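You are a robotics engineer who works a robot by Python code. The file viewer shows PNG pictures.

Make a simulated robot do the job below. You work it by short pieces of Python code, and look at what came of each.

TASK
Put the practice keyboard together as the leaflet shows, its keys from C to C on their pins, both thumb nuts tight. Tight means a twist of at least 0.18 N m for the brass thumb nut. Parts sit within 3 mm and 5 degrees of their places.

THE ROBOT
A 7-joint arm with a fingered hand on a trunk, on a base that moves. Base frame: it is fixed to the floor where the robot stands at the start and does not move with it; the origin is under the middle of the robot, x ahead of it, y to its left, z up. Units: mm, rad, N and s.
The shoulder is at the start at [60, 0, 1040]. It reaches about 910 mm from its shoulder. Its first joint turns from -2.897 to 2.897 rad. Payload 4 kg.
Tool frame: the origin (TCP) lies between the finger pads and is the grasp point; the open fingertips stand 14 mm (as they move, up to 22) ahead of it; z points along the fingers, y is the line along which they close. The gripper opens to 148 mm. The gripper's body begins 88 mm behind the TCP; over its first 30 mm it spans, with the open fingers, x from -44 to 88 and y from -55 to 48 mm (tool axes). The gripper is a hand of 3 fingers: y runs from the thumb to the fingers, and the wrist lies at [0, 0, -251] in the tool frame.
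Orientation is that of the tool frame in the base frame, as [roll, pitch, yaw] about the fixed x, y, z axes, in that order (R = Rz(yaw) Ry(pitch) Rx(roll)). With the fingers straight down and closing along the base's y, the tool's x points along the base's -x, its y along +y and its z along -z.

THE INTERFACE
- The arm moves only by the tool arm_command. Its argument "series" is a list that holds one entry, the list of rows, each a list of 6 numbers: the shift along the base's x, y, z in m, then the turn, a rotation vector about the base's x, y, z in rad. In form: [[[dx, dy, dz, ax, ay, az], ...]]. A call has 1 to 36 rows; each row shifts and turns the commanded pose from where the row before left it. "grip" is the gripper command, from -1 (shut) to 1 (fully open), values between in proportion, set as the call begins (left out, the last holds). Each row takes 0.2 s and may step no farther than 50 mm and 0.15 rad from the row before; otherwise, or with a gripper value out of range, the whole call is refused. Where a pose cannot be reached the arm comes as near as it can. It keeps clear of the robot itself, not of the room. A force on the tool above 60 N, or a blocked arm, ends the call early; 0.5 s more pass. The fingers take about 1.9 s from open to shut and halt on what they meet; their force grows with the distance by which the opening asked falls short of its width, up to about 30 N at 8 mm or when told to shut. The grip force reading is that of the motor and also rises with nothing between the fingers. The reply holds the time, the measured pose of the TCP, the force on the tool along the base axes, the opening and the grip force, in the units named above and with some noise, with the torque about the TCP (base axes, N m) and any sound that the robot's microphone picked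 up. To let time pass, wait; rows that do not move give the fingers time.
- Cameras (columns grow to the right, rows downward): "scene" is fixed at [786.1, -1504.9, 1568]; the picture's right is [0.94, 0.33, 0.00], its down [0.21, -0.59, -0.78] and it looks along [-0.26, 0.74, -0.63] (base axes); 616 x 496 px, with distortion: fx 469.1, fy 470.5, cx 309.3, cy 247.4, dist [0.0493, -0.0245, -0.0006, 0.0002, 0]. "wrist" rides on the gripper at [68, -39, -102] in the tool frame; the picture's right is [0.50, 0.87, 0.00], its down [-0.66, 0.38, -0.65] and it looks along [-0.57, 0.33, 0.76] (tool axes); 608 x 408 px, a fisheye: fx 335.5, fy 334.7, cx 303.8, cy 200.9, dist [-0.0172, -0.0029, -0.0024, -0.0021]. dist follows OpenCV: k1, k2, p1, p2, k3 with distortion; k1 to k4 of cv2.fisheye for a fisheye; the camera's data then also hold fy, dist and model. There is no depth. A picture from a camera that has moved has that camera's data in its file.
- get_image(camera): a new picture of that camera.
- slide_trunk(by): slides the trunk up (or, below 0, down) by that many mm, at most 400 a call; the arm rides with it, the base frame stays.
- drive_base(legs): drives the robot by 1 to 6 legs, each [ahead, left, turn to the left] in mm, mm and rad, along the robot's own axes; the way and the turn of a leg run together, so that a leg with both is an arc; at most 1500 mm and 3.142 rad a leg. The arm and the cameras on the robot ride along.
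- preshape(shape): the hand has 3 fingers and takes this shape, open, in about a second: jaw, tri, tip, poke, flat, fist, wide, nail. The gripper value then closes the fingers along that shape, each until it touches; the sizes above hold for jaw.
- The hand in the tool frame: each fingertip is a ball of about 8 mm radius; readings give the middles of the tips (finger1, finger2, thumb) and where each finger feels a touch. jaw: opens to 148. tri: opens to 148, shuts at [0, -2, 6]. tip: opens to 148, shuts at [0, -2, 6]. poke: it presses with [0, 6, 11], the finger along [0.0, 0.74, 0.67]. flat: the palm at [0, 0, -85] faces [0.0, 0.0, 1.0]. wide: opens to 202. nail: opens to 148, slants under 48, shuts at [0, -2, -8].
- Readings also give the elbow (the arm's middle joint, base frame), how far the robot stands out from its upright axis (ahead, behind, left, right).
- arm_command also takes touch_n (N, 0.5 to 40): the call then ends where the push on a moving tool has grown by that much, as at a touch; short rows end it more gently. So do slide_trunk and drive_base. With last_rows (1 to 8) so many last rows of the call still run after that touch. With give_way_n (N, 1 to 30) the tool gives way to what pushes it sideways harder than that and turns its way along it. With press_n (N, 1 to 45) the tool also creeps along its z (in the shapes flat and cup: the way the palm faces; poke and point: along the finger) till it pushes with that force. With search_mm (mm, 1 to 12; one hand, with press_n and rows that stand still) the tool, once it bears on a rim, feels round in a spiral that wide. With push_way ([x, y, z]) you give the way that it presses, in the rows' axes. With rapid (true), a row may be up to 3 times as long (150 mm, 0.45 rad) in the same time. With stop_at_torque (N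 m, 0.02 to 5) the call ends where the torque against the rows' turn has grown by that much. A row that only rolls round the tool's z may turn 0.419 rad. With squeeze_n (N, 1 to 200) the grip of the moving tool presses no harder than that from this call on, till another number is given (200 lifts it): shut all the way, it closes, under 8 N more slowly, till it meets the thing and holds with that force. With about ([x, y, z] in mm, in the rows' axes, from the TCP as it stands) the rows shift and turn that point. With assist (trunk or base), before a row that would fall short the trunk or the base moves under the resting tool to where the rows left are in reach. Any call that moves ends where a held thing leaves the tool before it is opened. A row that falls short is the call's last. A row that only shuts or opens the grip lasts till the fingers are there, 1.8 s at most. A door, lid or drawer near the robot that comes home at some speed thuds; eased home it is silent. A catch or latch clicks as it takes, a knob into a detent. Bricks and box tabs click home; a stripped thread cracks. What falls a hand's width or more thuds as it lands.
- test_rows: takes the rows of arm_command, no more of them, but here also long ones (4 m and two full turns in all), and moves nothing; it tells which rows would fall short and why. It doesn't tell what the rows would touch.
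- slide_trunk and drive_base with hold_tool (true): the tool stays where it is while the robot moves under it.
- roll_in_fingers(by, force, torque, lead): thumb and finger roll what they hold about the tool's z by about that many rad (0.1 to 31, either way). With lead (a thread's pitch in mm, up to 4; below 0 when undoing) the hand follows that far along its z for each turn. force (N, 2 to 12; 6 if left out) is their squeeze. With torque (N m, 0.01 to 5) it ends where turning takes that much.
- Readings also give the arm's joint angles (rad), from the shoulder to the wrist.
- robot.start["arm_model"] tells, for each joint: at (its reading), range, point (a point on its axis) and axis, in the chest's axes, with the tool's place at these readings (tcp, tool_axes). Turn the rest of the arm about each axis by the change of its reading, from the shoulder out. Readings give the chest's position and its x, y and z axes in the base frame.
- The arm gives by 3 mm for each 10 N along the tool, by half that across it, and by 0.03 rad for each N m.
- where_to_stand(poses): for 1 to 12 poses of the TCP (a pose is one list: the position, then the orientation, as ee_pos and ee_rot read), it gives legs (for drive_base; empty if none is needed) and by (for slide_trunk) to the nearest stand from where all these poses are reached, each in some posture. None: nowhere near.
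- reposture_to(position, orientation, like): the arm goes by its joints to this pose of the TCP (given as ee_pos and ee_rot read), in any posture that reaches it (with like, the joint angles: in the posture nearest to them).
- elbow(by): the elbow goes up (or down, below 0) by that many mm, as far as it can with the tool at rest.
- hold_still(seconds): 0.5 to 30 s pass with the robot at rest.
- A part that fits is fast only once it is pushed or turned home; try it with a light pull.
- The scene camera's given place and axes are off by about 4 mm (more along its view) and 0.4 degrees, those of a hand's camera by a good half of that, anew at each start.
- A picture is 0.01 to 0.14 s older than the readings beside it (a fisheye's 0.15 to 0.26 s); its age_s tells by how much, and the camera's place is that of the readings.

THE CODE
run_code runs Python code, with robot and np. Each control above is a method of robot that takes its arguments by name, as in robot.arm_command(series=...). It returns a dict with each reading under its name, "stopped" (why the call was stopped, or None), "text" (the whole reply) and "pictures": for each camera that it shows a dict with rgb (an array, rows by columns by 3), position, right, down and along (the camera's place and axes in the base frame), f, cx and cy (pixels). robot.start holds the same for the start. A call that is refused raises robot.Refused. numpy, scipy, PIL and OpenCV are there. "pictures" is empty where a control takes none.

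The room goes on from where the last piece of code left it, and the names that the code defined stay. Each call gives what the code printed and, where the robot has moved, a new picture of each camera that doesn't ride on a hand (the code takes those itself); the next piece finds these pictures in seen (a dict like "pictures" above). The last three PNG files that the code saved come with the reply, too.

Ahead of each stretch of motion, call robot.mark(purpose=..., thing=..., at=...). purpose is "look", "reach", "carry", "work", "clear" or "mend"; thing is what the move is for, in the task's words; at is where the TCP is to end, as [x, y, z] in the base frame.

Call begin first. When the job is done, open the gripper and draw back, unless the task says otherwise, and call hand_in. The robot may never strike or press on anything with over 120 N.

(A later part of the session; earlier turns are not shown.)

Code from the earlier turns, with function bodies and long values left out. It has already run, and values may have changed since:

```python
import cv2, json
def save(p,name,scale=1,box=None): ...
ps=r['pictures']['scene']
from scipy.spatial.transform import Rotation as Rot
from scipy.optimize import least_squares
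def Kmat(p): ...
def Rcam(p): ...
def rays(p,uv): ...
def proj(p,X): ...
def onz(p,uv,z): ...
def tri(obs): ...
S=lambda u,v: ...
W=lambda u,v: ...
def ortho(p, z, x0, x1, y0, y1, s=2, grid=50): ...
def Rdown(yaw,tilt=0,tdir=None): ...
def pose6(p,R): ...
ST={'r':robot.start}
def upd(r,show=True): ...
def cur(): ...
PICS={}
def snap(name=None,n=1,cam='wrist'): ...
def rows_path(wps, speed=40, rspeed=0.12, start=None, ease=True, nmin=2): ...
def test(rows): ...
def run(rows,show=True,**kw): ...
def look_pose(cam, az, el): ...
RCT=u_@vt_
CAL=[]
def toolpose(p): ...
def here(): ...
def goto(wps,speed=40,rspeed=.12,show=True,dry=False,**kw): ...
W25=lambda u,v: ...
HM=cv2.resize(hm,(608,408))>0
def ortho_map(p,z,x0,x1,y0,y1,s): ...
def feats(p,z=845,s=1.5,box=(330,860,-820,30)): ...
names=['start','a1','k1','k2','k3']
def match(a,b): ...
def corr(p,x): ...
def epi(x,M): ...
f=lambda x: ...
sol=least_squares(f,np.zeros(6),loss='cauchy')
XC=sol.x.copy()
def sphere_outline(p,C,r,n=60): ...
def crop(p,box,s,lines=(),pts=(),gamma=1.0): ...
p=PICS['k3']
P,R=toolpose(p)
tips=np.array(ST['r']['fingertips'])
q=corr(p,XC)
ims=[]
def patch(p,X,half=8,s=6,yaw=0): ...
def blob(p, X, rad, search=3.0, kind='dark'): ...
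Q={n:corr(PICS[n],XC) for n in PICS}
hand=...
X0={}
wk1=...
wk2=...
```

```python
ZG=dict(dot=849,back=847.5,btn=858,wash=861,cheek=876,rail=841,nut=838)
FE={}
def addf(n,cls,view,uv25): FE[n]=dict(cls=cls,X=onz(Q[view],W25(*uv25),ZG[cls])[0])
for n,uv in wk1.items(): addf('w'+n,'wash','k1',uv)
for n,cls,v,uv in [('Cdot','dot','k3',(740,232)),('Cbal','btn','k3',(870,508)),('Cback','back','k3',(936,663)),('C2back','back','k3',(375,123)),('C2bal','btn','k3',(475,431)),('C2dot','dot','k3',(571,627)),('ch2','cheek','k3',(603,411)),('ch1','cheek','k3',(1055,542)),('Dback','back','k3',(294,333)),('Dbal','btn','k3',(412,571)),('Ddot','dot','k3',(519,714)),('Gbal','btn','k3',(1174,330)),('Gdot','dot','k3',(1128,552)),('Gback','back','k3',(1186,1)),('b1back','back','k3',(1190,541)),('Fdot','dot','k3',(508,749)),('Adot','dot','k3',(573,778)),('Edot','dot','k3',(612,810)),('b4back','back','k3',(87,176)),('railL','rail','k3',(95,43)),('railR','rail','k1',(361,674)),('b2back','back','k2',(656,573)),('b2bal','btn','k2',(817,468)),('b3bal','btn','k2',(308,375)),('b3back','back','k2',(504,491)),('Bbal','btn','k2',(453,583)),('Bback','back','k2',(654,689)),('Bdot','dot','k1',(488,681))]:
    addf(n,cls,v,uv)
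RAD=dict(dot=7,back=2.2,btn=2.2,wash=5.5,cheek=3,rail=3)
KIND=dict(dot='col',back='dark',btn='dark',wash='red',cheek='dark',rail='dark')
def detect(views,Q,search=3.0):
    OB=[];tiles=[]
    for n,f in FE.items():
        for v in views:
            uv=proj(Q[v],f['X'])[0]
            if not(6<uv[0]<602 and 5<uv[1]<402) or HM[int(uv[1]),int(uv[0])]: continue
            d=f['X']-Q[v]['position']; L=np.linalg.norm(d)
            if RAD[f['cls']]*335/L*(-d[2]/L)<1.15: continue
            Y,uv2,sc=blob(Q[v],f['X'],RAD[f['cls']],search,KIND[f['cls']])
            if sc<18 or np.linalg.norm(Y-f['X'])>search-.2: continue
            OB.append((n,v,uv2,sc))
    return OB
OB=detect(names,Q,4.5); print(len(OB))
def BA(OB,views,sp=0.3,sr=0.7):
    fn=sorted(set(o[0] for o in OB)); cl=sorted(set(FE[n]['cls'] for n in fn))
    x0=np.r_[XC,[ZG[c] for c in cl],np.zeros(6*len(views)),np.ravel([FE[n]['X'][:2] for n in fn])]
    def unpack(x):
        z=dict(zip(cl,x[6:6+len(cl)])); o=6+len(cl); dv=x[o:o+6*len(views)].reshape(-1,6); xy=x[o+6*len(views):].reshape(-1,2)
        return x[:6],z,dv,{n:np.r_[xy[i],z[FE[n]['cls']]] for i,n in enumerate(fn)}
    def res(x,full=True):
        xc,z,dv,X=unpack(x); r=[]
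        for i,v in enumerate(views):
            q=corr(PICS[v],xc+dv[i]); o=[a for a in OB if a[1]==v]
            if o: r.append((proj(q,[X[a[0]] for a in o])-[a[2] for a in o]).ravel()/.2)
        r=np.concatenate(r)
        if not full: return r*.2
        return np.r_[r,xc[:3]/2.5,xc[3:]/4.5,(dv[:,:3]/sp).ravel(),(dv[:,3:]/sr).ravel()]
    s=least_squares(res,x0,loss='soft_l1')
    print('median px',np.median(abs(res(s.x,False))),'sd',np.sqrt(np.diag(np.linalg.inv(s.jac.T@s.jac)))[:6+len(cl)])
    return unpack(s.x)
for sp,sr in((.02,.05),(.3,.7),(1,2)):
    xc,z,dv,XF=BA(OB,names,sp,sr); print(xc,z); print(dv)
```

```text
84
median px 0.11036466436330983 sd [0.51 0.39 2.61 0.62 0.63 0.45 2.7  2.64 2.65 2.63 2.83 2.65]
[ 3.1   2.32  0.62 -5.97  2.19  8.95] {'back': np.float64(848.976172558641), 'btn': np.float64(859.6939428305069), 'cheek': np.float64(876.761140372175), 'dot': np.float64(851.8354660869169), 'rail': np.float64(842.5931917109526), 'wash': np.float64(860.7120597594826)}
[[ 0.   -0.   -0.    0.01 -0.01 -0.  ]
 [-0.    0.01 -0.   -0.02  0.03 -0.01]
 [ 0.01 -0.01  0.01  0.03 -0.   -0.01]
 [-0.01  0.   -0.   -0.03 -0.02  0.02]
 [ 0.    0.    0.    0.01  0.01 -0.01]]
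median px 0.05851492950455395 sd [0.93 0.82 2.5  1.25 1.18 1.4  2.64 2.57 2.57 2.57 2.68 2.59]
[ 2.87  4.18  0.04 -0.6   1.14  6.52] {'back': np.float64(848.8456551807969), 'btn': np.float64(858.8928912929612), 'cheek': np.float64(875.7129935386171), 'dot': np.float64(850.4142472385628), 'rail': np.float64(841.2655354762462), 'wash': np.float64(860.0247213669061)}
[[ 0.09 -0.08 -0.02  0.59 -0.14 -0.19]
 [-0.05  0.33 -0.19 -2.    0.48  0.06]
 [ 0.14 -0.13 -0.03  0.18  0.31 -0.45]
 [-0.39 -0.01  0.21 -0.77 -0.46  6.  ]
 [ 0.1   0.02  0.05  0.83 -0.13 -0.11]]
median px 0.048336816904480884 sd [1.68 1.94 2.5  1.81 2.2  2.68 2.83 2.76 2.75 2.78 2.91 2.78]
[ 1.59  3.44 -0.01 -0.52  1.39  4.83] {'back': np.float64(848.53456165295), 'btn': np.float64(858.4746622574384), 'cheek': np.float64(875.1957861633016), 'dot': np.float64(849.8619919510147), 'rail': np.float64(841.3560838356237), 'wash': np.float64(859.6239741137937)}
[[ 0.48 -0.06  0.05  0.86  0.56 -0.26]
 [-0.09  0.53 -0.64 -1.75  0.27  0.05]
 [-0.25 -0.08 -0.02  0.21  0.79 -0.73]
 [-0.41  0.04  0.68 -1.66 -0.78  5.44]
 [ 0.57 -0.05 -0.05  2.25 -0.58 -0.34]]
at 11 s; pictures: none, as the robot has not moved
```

```python
np.set_printoptions(precision=4)
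p=snap('k3b',8); q=PICS['k3']; print(p['position'],q['position'],p['right'],q['right'],p['along'],q['along'],p['age_s'],q['age_s'])
np.set_printoptions(precision=2)
print(np.abs(p['rgb'].astype(float)-q['rgb']).mean())
Q['k3b']=corr(p,XC)
for n in ['Cdot','Cbal','C2back','Gbal','Dbal','ch1']:
    f=FE[n]; print(n,blob(Q['k3b'],f['X'],RAD[f['cls']],3,KIND[f['cls']])[1]-blob(Q['k3'],f['X'],RAD[f['cls']],3,KIND[f['cls']])[1])
for P,R,c,Rc in CAL: print(R.inv().apply(c-P),1000*(R.inv()*Rot.from_matrix(Rc@RCT.T)).as_rotvec())
```

```text
[ 526.7 -504.5 1093.9] [ 526.7 -504.5 1093.9] [-0.9689  0.2474  0.0028] [-0.9689  0.2474  0.0028] [ 0.1595  0.6333 -0.7573] [ 0.1595  0.6333 -0.7573] 0.153 0.153
0.5959268575851393
Cdot [-0. -0.]
Cbal [ 0. -0.]
C2back [-0.  0.]
Gbal [-0.  0.]
Dbal [-0.01  0.01]
ch1 [-0.   -0.01]
[  67.11  -39.33 -103.03] [ 0.26  1.15 -0.02]
[  68.47  -40.06 -102.93] [-0.21 -2.14 -3.34]
[  68.47  -40.06 -102.93] [-0.21 -2.14 -3.34]
[  67.25  -39.53 -101.96] [-0.82 -2.47 -0.65]
[  67.25  -39.53 -101.96] [-0.82 -2.47 -0.65]
[  67.22  -38.44 -103.95] [-1.24 -2.62 -0.84]
at 11 s; pictures: none, as the robot has not moved
```

```python
np.set_printoptions(precision=4)
for i in range(3):
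    r=upd(robot.hold_still(seconds=0.5))
    p=snap('k3c',6); here(); print(p['position'],p['right'],p['along'],p['age_s'])
    Q['k3c']=corr(p,XC)
    print([np.round(blob(Q['k3c'],FE[n]['X'],RAD[FE[n]['cls']],3,KIND[FE[n]['cls']])[1]-blob(Q['k3'],FE[n]['X'],RAD[FE[n]['cls']],3,KIND[FE[n]['cls']])[1],2).tolist() for n in ['Cdot','Cbal','C2back','Gbal','Dbal','ch1']])
np.set_printoptions(precision=2)
```

```text
{'t': 11.5, 'stopped': None, 'ee_pos': [545.6, -429.9, 989.8], 'ee_rot': [3.139, -0.002, -2.345], 'wrist_force': [-0.9, 0.1, 0.2], 'moment': [0.02, 0.0, 0.0], 'width': 148.2, 'gripper_force': 0.1}
[ 526.6 -506.  1092.1] [-0.9687  0.2482  0.0016] [ 0.1608  0.6326 -0.7576] 0.164
[[0.73, -0.82], [-0.16, 0.06], [-0.32, -1.27], [0.84, -0.15], [0.38, 0.34], [0.84, 0.14]]
{'t': 12.0, 'stopped': None, 'ee_pos': [545.6, -430.0, 989.8], 'ee_rot': [3.139, -0.002, -2.345], 'wrist_force': [0.1, 0.5, 0.1], 'moment': [0.02, 0.02, -0.04], 'width': 148.2, 'gripper_force': 0.0}
[ 526.6 -506.  1092.1] [-0.9687  0.2485  0.0015] [ 0.1611  0.6325 -0.7577] 0.176
[[0.78, -0.79], [0.24, -0.13], [-0.25, -1.22], [0.93, -0.17], [0.48, 0.38], [0.94, 0.13]]
{'t': 12.5, 'stopped': None, 'ee_pos': [545.6, -430.0, 989.8], 'ee_rot': [3.139, -0.002, -2.345], 'wrist_force': [0.5, -0.6, -0.6], 'moment': [0.0, 0.03, 0.0], 'width': 148.2, 'gripper_force': 0.0}
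[ 526.6 -506.  1092.1] [-0.9686  0.2485  0.0015] [ 0.1611  0.6325 -0.7576] 0.153
[[0.77, -0.8], [0.24, -0.14], [-0.25, -1.23], [0.93, -0.18], [0.49, 0.37], [0.95, 0.12]]
at 12 s; pictures: scene
```

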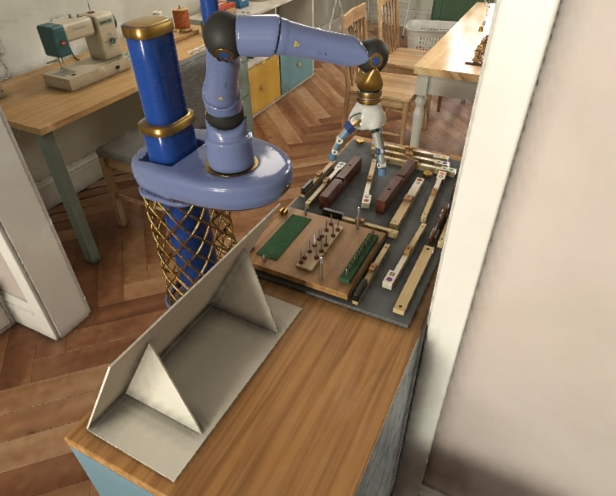

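```python
names2=['start','a1','k1','k2','k3','k3c']
Q={n:corr(PICS[n],XC) for n in PICS}
for n in XF: FE[n]['X']=XF[n]
OB=detect(names2,Q,3.5)
xc,z,dv,XF=BA(OB,names2,.7,2.0); print(xc,z); print(dv)
for i,v in enumerate(names2): Q[v]=corr(PICS[v],xc+dv[i])
for n in XF: FE[n]['X']=XF[n]
XC=xc; ZG.update(z)
for k in ['C','C2','D','G','B']:
    g=lambda s:XF.get(k+s,np.full(3,np.nan))[:2]
    print(k,g('bal'),np.linalg.norm(g('bal')-g('back')),np.linalg.norm(g('bal')-g('dot')))
for k in ['b2','b3']: print(k,XF[k+'bal'],np.linalg.norm((XF[k+'bal']-XF[k+'back'])[:2]))
order=['C','Cs','D','Ds','E','F','Fs','G','Gs','A','As','B','C2']
Wp=np.array([XF['w'+n] for n in order if 's' not in n]); d=Wp[0]-Wp[-1]; psi=np.arctan2(d[1],d[0])-np.pi/2; print('psi',psi)
Rk=Rot.from_euler('z',psi)
for n in order: print(n,Rk.inv().apply(XF['w'+n]-XF['wC']))
def oview(p,O,yaw,z,a0,a1,b0,b1,s=6,grid=10,gamma=1):
    # picture: right = +a (along yaw), up = +b
    A,B=np.meshgrid(np.arange(a0,a1,1/s),np.arange(b1,b0,-1/s)); c,s_=np.cos(yaw),np.sin(yaw)
    uv=proj(p,np.c_[O[0]+c*A.ravel()-s_*B.ravel(),O[1]+s_*A.ravel()+c*B.ravel(),np.full(A.size,z)]).astype(np.float32).reshape(*A.shape,2)
    im=cv2.remap(p['rgb'],uv[...,0],uv[...,1],cv2.INTER_CUBIC)
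    if gamma!=1: im=(255*(im/255.)**gamma).astype(np.uint8)
    if grid:
        for a in np.arange(np.ceil(a0/grid)*grid,a1,grid):
            u=int(round((a-a0)*s)); im[::8,u:u+1]=(0,255,255); cv2.putText(im,str(int(a)),(u+1,11),0,.38,(255,255,0),1)
        for b in np.arange(np.ceil(b0/grid)*grid,b1,grid):
            v=int(round((b1-b)*s)); im[v:v+1,::8]=(0,255,255); cv2.putText(im,str(int(b)),(1,v-2),0,.38,(255,255,0),1)
    return im
d=XF['Cback']-XF['Cbal']; yC=np.arctan2(d[1],d[0]); print(yC)
save(np.vstack([oview(Q['k3c'],XF['Cbal'],yC,zz,-140,135,-28,22,5.5) for zz in (ZG['dot'],ZG['btn'],827)]),'t.png')
```

```text
median px 0.04639293073253725 sd [1.37 1.55 2.5  1.94 1.91 2.37 2.71 2.67 2.69 2.71 2.79 2.7 ]
[ 0.57  3.09 -0.01 -0.63  1.34  4.47] {'back': np.float64(848.6819368619988), 'btn': np.float64(858.1339006138335), 'cheek': np.float64(874.8307915476211), 'dot': np.float64(849.5176229006618), 'rail': np.float64(841.3396414250344), 'wash': np.float64(859.3127055615753)}
[[ 0.21  0.01  0.22  1.81  0.5   0.07]
 [ 0.02  0.29 -0.32 -1.98  0.51  0.17]
 [-0.24 -0.13  0.01  0.69  0.85 -0.43]
 [-0.15 -0.04  0.78 -1.48 -1.41  5.05]
 [ 1.01 -0.32  0.09  3.75 -1.21 -0.42]
 [-0.46  0.39 -0.86 -1.67  0.72 -0.68]]
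C [ 533.23 -294.35] nan 116.82312695302285
C2 [ 663.31 -366.77] 115.0127410628152 116.74543834782268
D [ 725.67 -308.34] 114.76418900600487 116.62186116673088
G [ 414.75 -347.92] 114.72650640079661 116.99011805916597
B [ 705.32 -595.41] nan 116.80364267222741
b2 [ 563.16 -514.49  858.13] 89.69045986800181
b3 [ 640.29 -687.54  858.13] 89.44804448017294
psi -0.12084391136948769
C [0. 0. 0.]
Cs [ 25.07 -14.01   0.  ]
D [ -0.14 -28.17   0.  ]
Ds [ 25.36 -42.32   0.  ]
E [  0.05 -55.98   0.  ]
F [ -0.07 -70.21   0.  ]
Fs [ 25.12 -83.42   0.  ]
G [  0.03 -96.91   0.  ]
Gs [  25.15 -110.21    0.  ]
A [  -0.02 -123.82    0.  ]
As [  25.11 -137.15    0.  ]
B [   0.26 -150.75    0.  ]
C2 [   0.   -169.13    0.  ]
Traceback (most recent call last):
  File "code21", line 30, in <module>
    d=XF['Cback']-XF['Cbal']; yC=np.arctan2(d[1],d[0]); print(yC)
      ~~^^^^^^^^^
KeyError: 'Cback'
at 12 s; pictures: none, as the robot has not moved
```

```python
def oview(p,O,yaw,z,a0,a1,b0,b1,s=6,grid=10,gamma=1):
    A,B=np.meshgrid(np.arange(a0,a1,1/s),np.arange(b1,b0,-1/s)); c,s_=np.cos(yaw),np.sin(yaw)
    uv=proj(p,np.c_[O[0]+c*A.ravel()-s_*B.ravel(),O[1]+s_*A.ravel()+c*B.ravel(),np.full(A.size,z)]).astype(np.float32).reshape(*A.shape,2)
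    im=cv2.remap(p['rgb'],uv[...,0],uv[...,1],cv2.INTER_CUBIC)
    if gamma!=1: im=(255*(im/255.)**gamma).astype(np.uint8)
    if grid:
        for a in np.arange(np.ceil(a0/grid)*grid,a1,grid):
            u=int(round((a-a0)*s)); im[::8,u:u+1]=(0,255,255); cv2.putText(im,str(int(a)),(u+1,11),0,.38,(255,255,0),1)
        for b in np.arange(np.ceil(b0/grid)*grid,b1,grid):
            v=int(round((b1-b)*s)); im[v:v+1,::8]=(0,255,255); cv2.putText(im,str(int(b)),(1,v-2),0,.38,(255,255,0),1)
    return im
Cback=blob(Q['k3c'],onz(Q['k3c'],W25(936,663),ZG['back'])[0],2.2)[0]
d=Cback-XF['Cbal']; yC=np.arctan2(d[1],d[0]); print(yC,np.linalg.norm(d[:2]))
save(np.vstack([oview(Q['k3c'],XF['Cbal'],yC,zz,-140,135,-28,22,5.5) for zz in (ZG['dot'],ZG['btn'],827)]),'t.png')
d=XF['b2back']-XF['b2bal']; yb2=np.arctan2(d[1],d[0]); print(yb2)
save(np.vstack([oview(Q['k2'],XF['b2bal'],yb2,zz,-130,115,-25,25,6,gamma=.6) for zz in (ZG['back'],ZG['btn'],827)]),'t2.png')
d=XF['Gback']-XF['Gbal']; yG=np.arctan2(d[1],d[0]); print(yG)
d=XF['C2back']-XF['C2bal']; yC2=np.arctan2(d[1],d[0]); print(yC2)
save(np.vstack([oview(Q['k3c'],XF['C2bal'],yC2,zz,-140,135,-28,22,5.5) for zz in (ZG['back'],ZG['btn'],827)]),'t3.png')
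```

```text
1.6941651077622626 114.32841019098807
-0.12107823337397665
-1.6866363212907671
-1.6732665782665292
at 12 s; pictures: t.png, t2.png, t3.png
```

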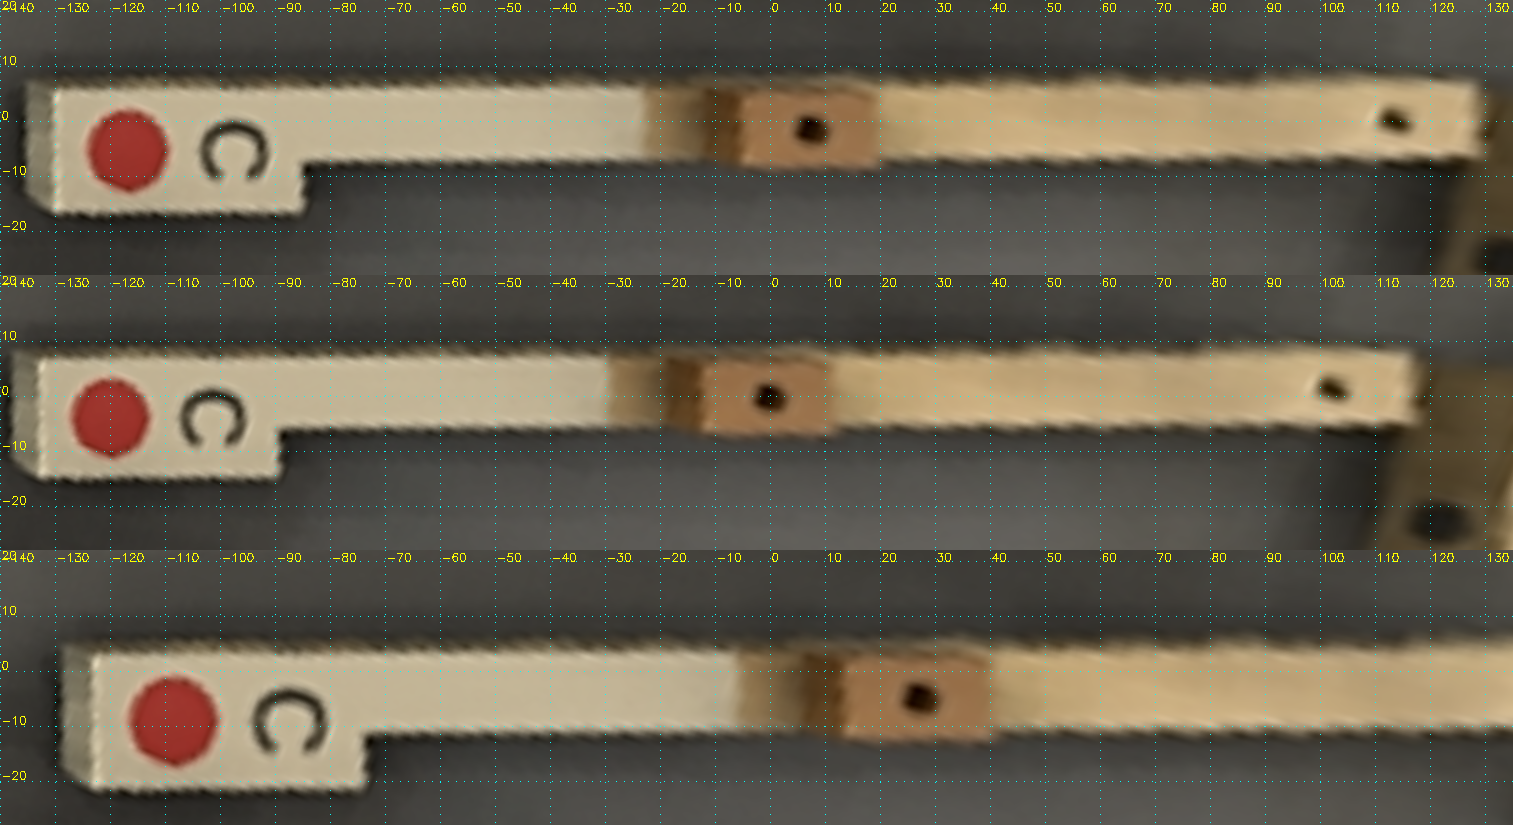

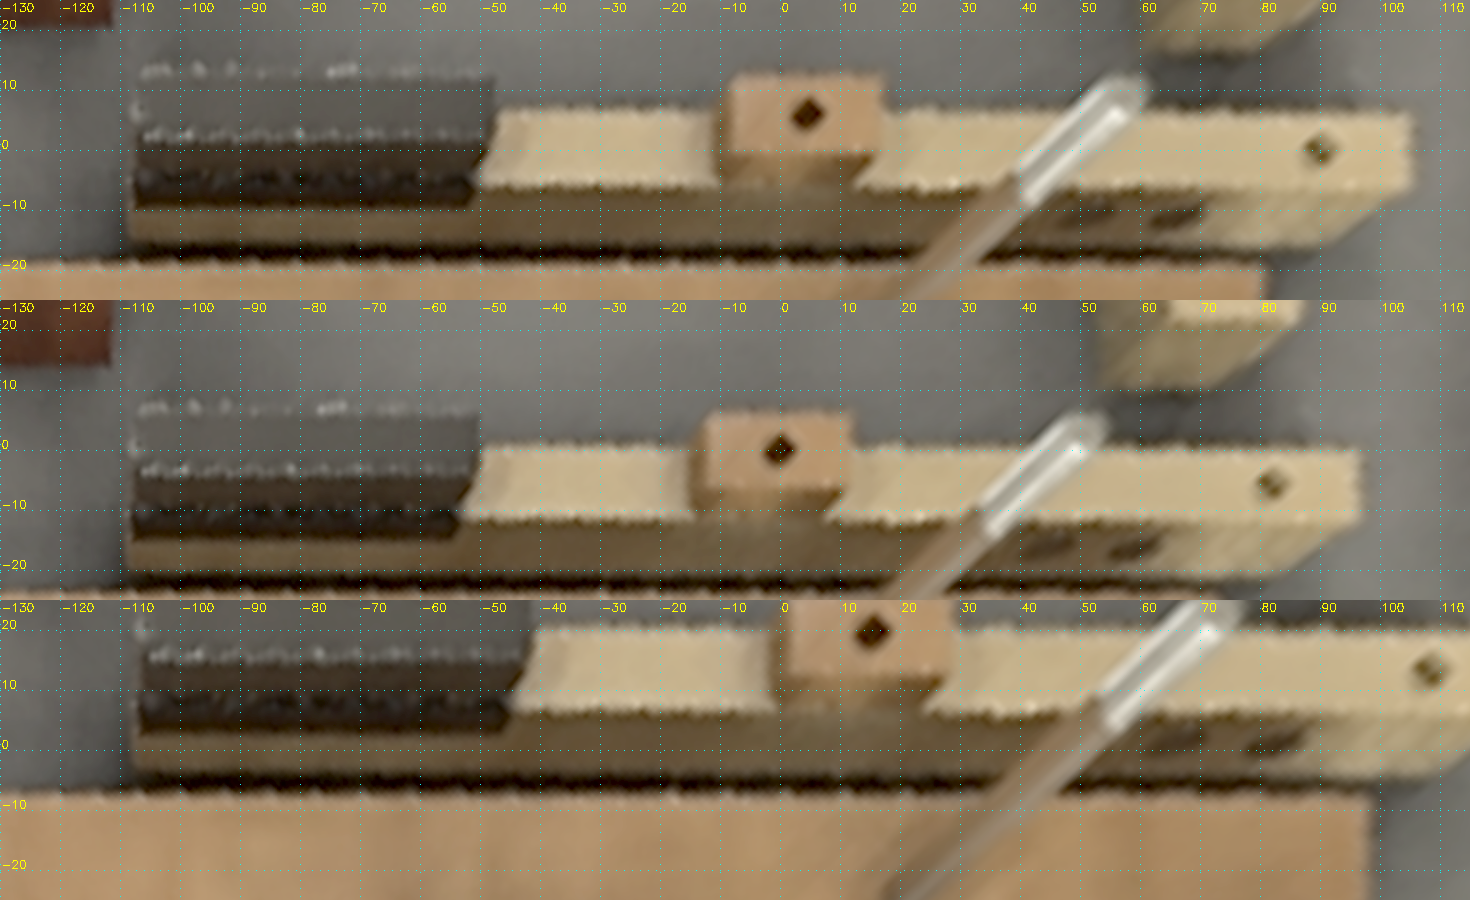

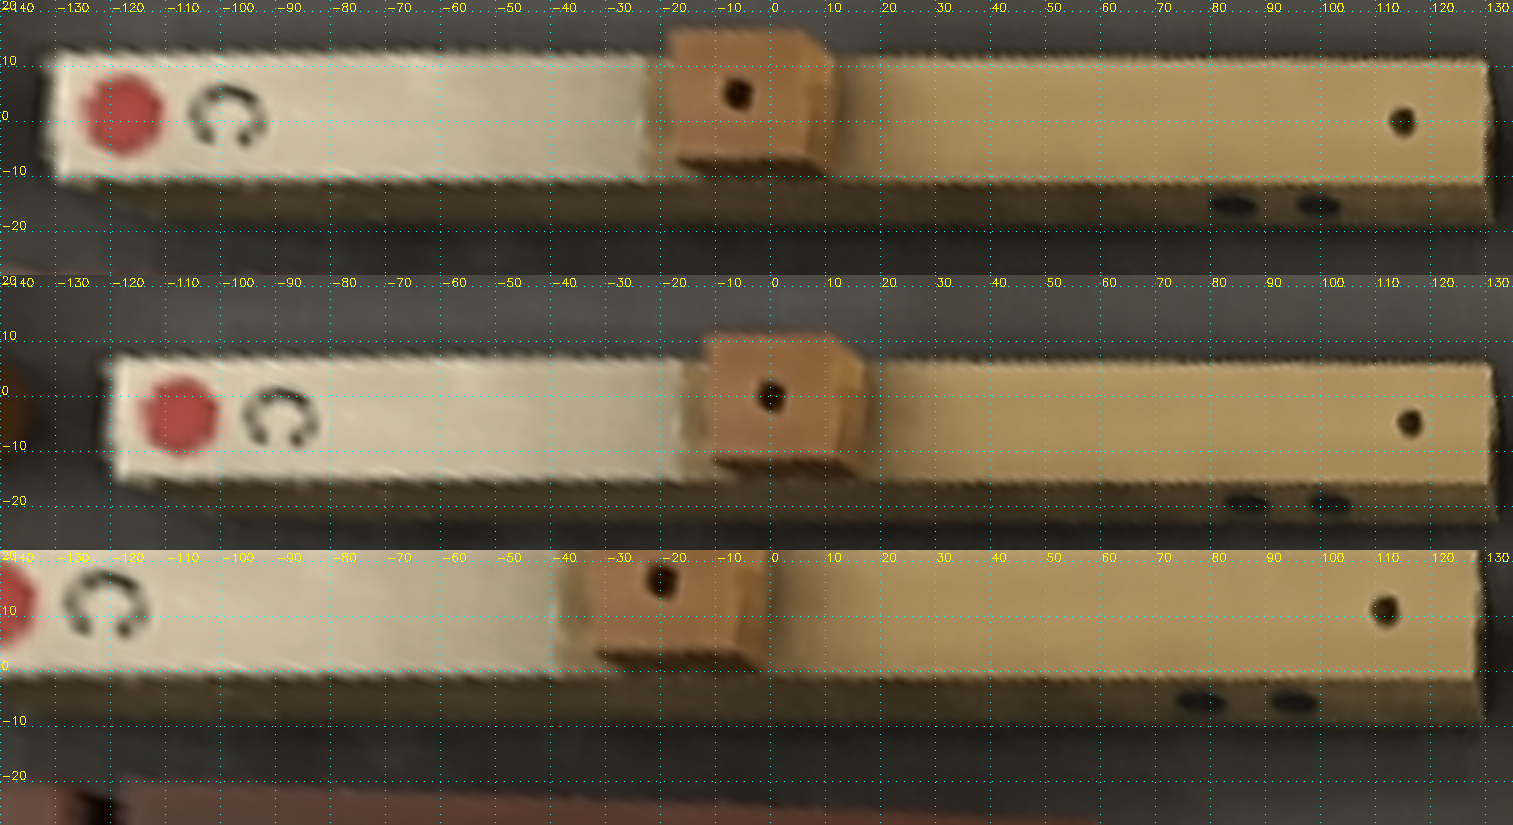

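```python
TB=dict(zip(order,[0,-14.1,-28.2,-42.3,-56.4,-70.164,-83.593,-97.021,-110.45,-123.879,-137.307,-150.736,-169.2]))
TA={n:(25. if 's' in n else 0.) for n in order}
def fitKB():
    f=lambda x:np.ravel([x[:2]+Rot.from_euler('z',x[2]).apply([TA[n],TB[n],0])[:2]-XF['w'+n][:2] for n in order])
    s=least_squares(f,[497,-565,-.12]); print(s.x,np.abs(s.fun).max()); return s.x
KB=fitKB()
def kb(a,b,z): return np.r_[KB[:2],0]+Rot.from_euler('z',KB[2]).apply([a,b,z])
def tokb(X): return Rot.from_euler('z',-KB[2]).apply(np.asarray(X)-np.r_[KB[:2],0])
def zfit(p,uv,a,b):
    s=least_squares(lambda z:proj(p,kb(a,b,z[0]))[0]-uv,[870.]); return round(s.x[0],1),np.round(s.fun,1).tolist()
C6=lambda u,v,o:((u+.5)/6-.5+o[0],(v+.5)/6-.5+o[1])
for n,b,t in [('C',(815,902),(793,997)),('Cs',(742,848),(718,950)),('D',(668,795),(636,892)),('Ds',(590,735),(556,838)),('E',(515,680),(472,780)),('Fs',(362,575),(312,668)),('G',(290,522),(232,610)),('Gs',(215,468),(152,552))]:
    print(n,zfit(Q['k2'],C6(*b,(100,40)),115,TB[n]),zfit(Q['k2'],C6(*t,(100,40)),115,TB[n]))
for n,b,t in [('C2',(268,205),(240,300)),('B',(360,245),(338,337)),('As',(430,275),(410,365)),('Fs',(635,355),(626,447))]:
    print('k1',n,zfit(Q['k1'],C6(*b,(130,190)),115,TB[n]),zfit(Q['k1'],C6(*t,(130,190)),115,TB[n]))
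for n,t in [('C',(1410,522)),('Cs',(1163,580)),('D',(1234,360)),('Ds',(980,428)),('Fs',(690,193))]:
    print('bal',n,zfit(Q['k2'],C6(*t,(100,40)),TA[n],TB[n]))
for n,t in [('Cs',(1322,348)),('Ds',(1175,290)),('Fs',(931,195)),('Gs',(764,127))]:
    print('bal k1',n,zfit(Q['k1'],C6(*t,(130,190)),TA[n],TB[n]))
for n,o in [('studL',dict(k1=(892,750),k2=(726,548),a1=(641*1.25,517*1.25))),('studR',dict(k1=(361,562),k2=(108,92))),('studRb',dict(k1=(417,437),k2=(241,33))),('dowL',dict(k1=(1123,423),k2=(1099,155))),('dowLb',dict(k1=(1105,395),k2=(1076,134))),('felt',dict(k1=(1036,424),k2=(989,148))),('felt2',dict(k1=(1137,314),k2=(1130,39))),('boardFL',dict(a1=(802*1.25,287*1.25),k2=(1248,62),start=(274*1.25,92*1.25))),('railc',dict(k1=(955,523),k2=(862,260))),('railc2',dict(k1=(897,586),k2=(765,340)))]:
    X,e=tri([(Q[k],W25(*v)) for k,v in o.items()]); print(n,tokb(X),np.array(e).ravel())
save(oview(Q['k1'],KB,KB[2],848,-160,160,-220,60,4.5,20,.8),'t.png')
save(oview(Q['k2'],KB,KB[2],848,-160,160,-150,80,4.5,20,.8),'t2.png')
```

```text
[ 499.34 -564.54   -0.12] 0.32120762402257697
C (np.float64(861.1), [0.6, 0.1]) (np.float64(882.5), [0.6, 0.1])
Cs (np.float64(860.6), [0.6, 0.2]) (np.float64(883.6), [-0.2, -0.1])
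D (np.float64(860.6), [0.4, 0.1]) (np.float64(883.1), [0.1, 0.0])
Ds (np.float64(859.6), [1.0, 0.4]) (np.float64(883.5), [-0.3, -0.1])
E (np.float64(859.5), [0.7, 0.3]) (np.float64(883.5), [-0.1, -0.1])
Fs (np.float64(860.8), [0.7, 0.5]) (np.float64(883.8), [-0.5, -0.3])
G (np.float64(860.8), [0.4, 0.3]) (np.float64(883.7), [-0.4, -0.3])
Gs (np.float64(861.1), [0.5, 0.4]) (np.float64(883.7), [-0.2, -0.1])
k1 C2 (np.float64(861.1), [1.0, 0.4]) (np.float64(883.6), [0.0, 0.0])
k1 B (np.float64(861.5), [1.4, 0.4]) (np.float64(883.1), [0.4, 0.1])
k1 As (np.float64(862.0), [1.1, 0.3]) (np.float64(883.1), [0.4, 0.1])
k1 Fs (np.float64(858.2), [12.5, 1.8]) (np.float64(879.9), [11.9, 1.7])
bal C (np.float64(893.7), [-0.0, 0.0])
bal Cs (np.float64(893.7), [0.1, 0.0])
bal D (np.float64(894.1), [-0.2, 0.0])
bal Ds (np.float64(894.2), [-0.4, -0.1])
bal Fs (np.float64(894.1), [-0.5, -0.4])
bal k1 Cs (np.float64(891.8), [-0.2, 0.0])
bal k1 Ds (np.float64(892.1), [-0.6, 0.0])
bal k1 Fs (np.float64(892.5), [0.0, 0.0])
bal k1 Gs (np.float64(892.7), [-0.2, -0.0])
studL [ 68.89  25.01 914.56] [ 0.6  0.3 -0.5  0.7 -0.2 -0.5]
studR [  65.52 -194.81  918.37] [ 0.1 -0.1 -0.2  0.1]
studRb [  67.76 -196.12  845.89] [ 0.6 -0.3 -0.8  0.2]
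dowL [-85.3   22.52 869.2 ] [-0.2 -0.   0.2  0.1]
dowLb [-85.27  20.72 852.29] [-0.2 -0.   0.3  0.1]
felt [-60.53   6.35 852.29] [ 0.3  0.  -0.4 -0.1]
felt2 [-117.91    6.54  852.76] [-0.3 -0.   0.3  0.1]
boardFL [-150.54   37.98  845.87] [ 1.3 -0.5 -1.4 -1.2 -0.6  1.1]
railc [ -7.98   6.83 856.98] [ 0.2  0.  -0.3 -0.1]
railc2 [ 32.58   6.62 857.98] [-0.5  0.   0.6  0.1]
at 12 s; pictures: t.png, t2.png
```

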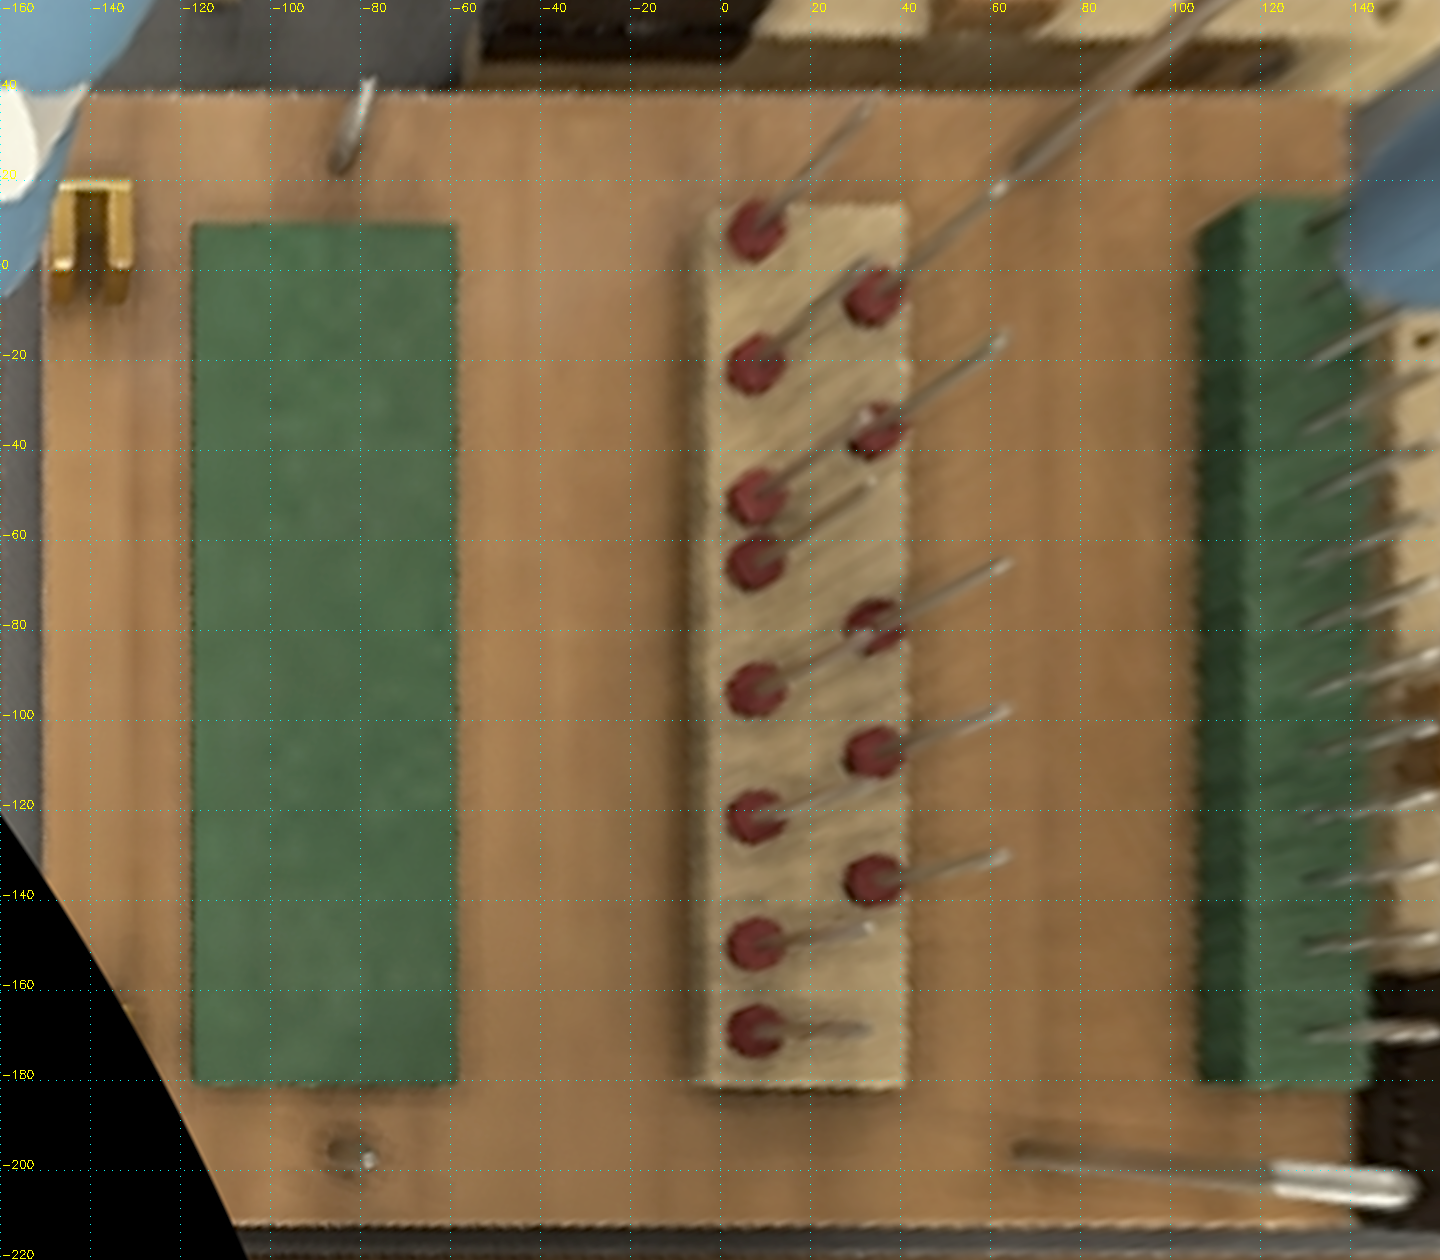

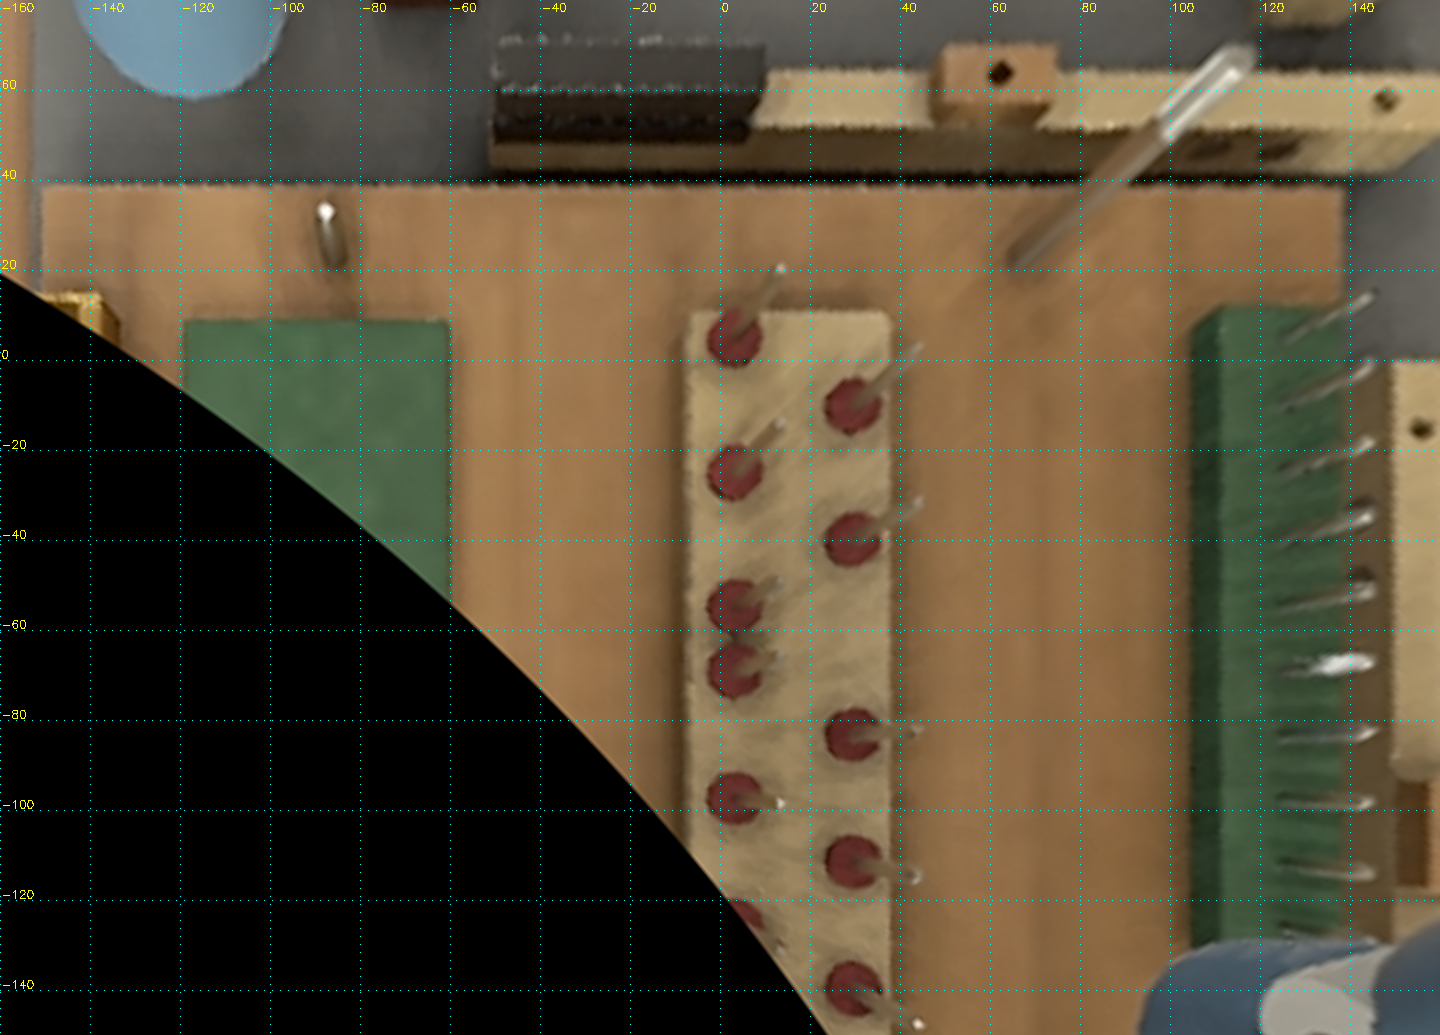

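```python
def gcmd(w): return float(np.clip(2*w/148-1,-1,1))
def here():
    p=robot.get_image(camera='wrist')['pictures']['wrist']
    P,R=cur(); P2,R2=toolpose(p); CAL.append((P,R,p['position'].copy(),Rcam(p)))
    return (P+P2)/2,Rot.concatenate([R,R2]).mean()
CAMT=np.array([67.6,-39.2,-102.7])
def goto(wps,speed=40,rspeed=.12,show=True,dry=False,settle=0,start=None,**kw):
    rows=rows_path(wps,speed,rspeed,start=start or here())
    t=robot.test_rows(series=[rows[:36]])
    if 'every row is in reach' not in t['text'] or dry:
        print(len(rows),t['text'])
        return None
    r=run(rows+[[0]*6]*settle,show,**kw)
    P,R=here()
    if show: print('err',P-np.array(wps[-1][0]),np.round((R*wps[-1][1].inv()).as_rotvec()*1000,1),'j',r['joint angles'],'tips',r['fingertips'])
    return r
def shot(name,n=6):
    # corrected camera, its pose the mean of both readings
    p=snap(name,n); P,R=here(); p['P'],p['R']=P,R; p['tips']=np.array(ST['r']['fingertips'])
    p['position']=P+R.apply(CAMT); p['right'],p['down'],p['along']=(R.as_matrix()@RCT).T
    Q[name]=corr(p,XC); return Q[name]
def ax(yaw): return np.array([np.cos(yaw),np.sin(yaw),0]),np.array([-np.sin(yaw),np.cos(yaw),0])
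ea,eb=ax(yC); G=np.r_[XF['Cbal'][:2],0]+4*eb+[0,0,860.2]
robot.mark(purpose='reach',thing='the low C key',at=G.tolist())
goto([(G+[3,-25,75],Rdown(yC-.15)),(G+[0,0,32],Rdown(yC))],grip=gcmd(32),settle=2)
q=shot('C_pre'); save(q,'w.png',2.5)
```

```text
{'t': 15.1, 'stopped': None, 'ee_pos': [529.6, -293.7, 891.9], 'ee_rot': [3.14, 0.007, -1.447], 'wrist_force': [0.4, -0.6, -0.2], 'moment': [0.0, -0.04, 0.02], 'width': 30.9, 'gripper_force': 0.0}
err [0.63 0.7  0.31] [5.7 1.5 0.6] j [-2.494, -0.927, -1.744, 1.948, -0.995, 1.211, -2.243] tips [[16.0, 8.8, 4.2], [-15.8, 8.5, 3.5], [0.0, -21.9, 5.8]]
at 15 s; pictures: scene, w.png
```

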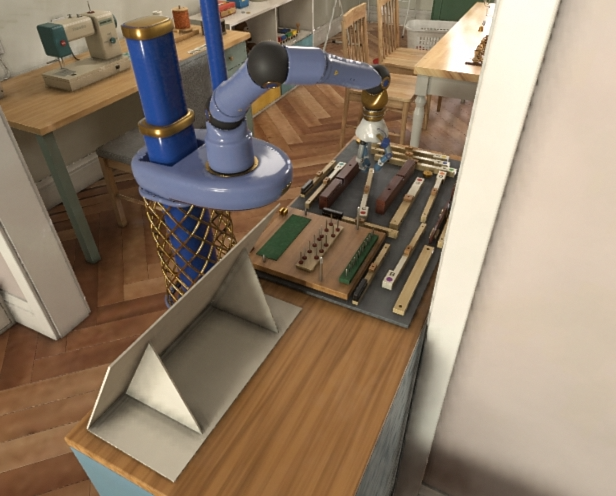

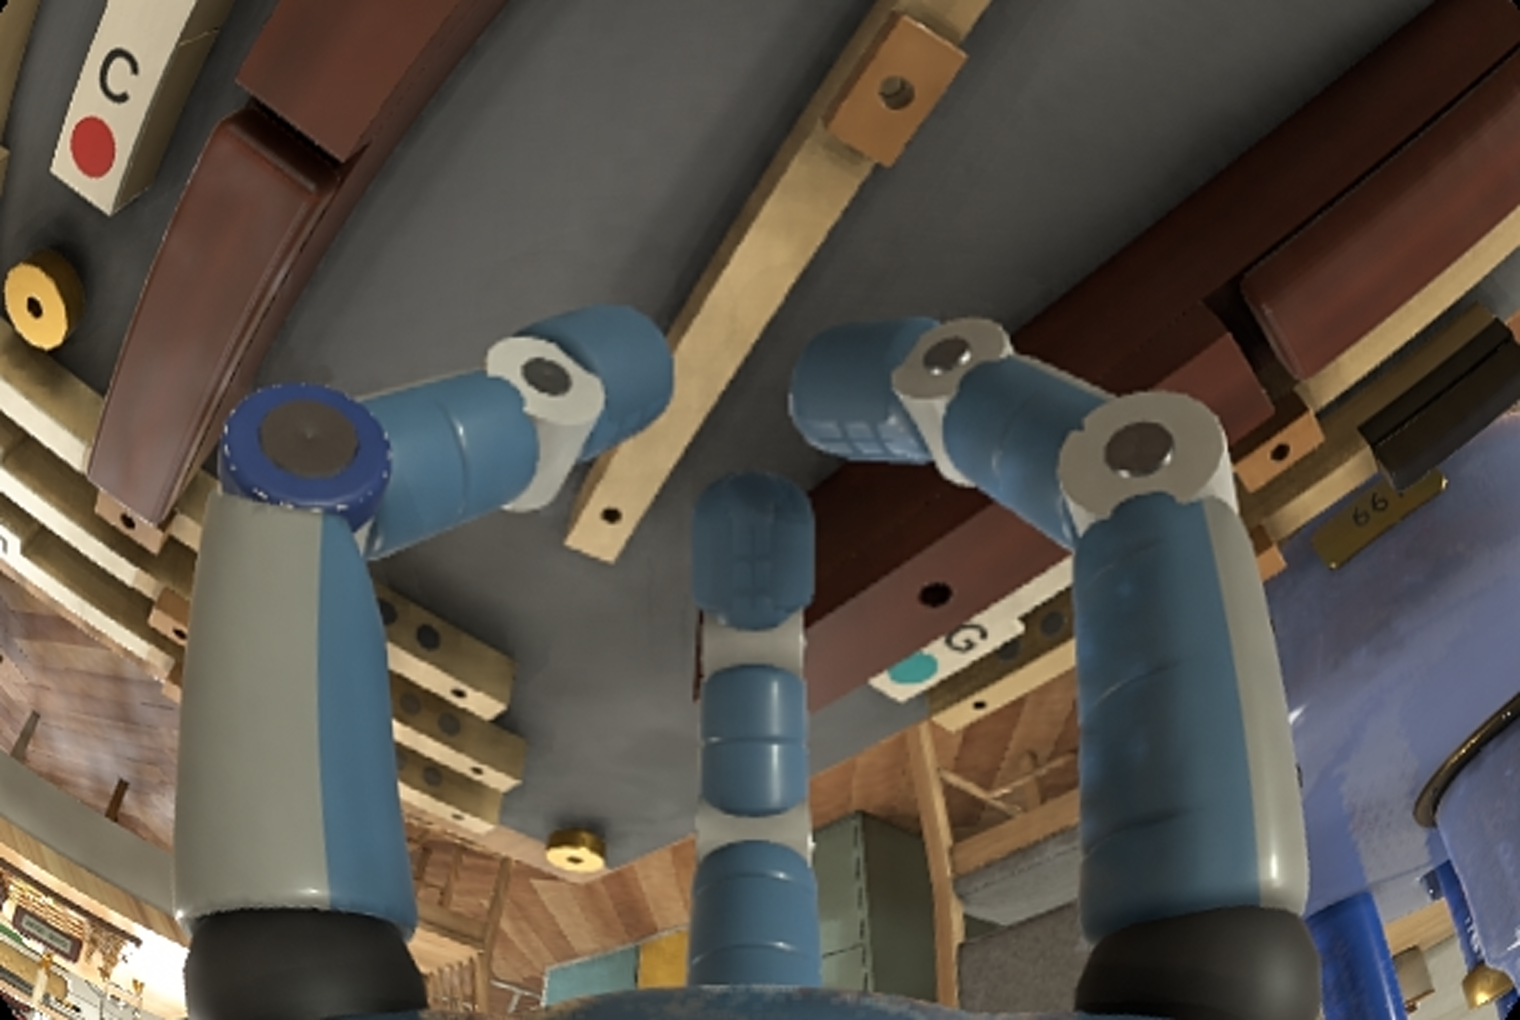

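```python
q=Q['C_pre']; print(q['position'],q['along'],q['P'])
pts=[XF[n] for n in XF if n[0]!='w']+[Cback]
save(crop(q,(0,0,608,408),2.5,pts=[(proj(q,pts),(0,255,0))]),'w.png')
print(onz(q,W25(895,92),858),onz(q,W25(611,515),848.7),XF['Cbal'],Cback)
save(np.hstack([crop(ps,(320,130,440,240),6),crop(seen['scene'],(320,130,440,240),6)]),'s.png')
```

```text
[ 574.3  -357.92  994.79] [-0.4   0.53 -0.75] [ 529.89 -294.14  892.51]
[[ 538.15 -346.73  858.  ]] [[ 523.46 -231.85  848.7 ]] [ 533.23 -294.35  858.13] [ 519.16 -180.89  848.68]
at 15 s; pictures: w.png, s.png
```

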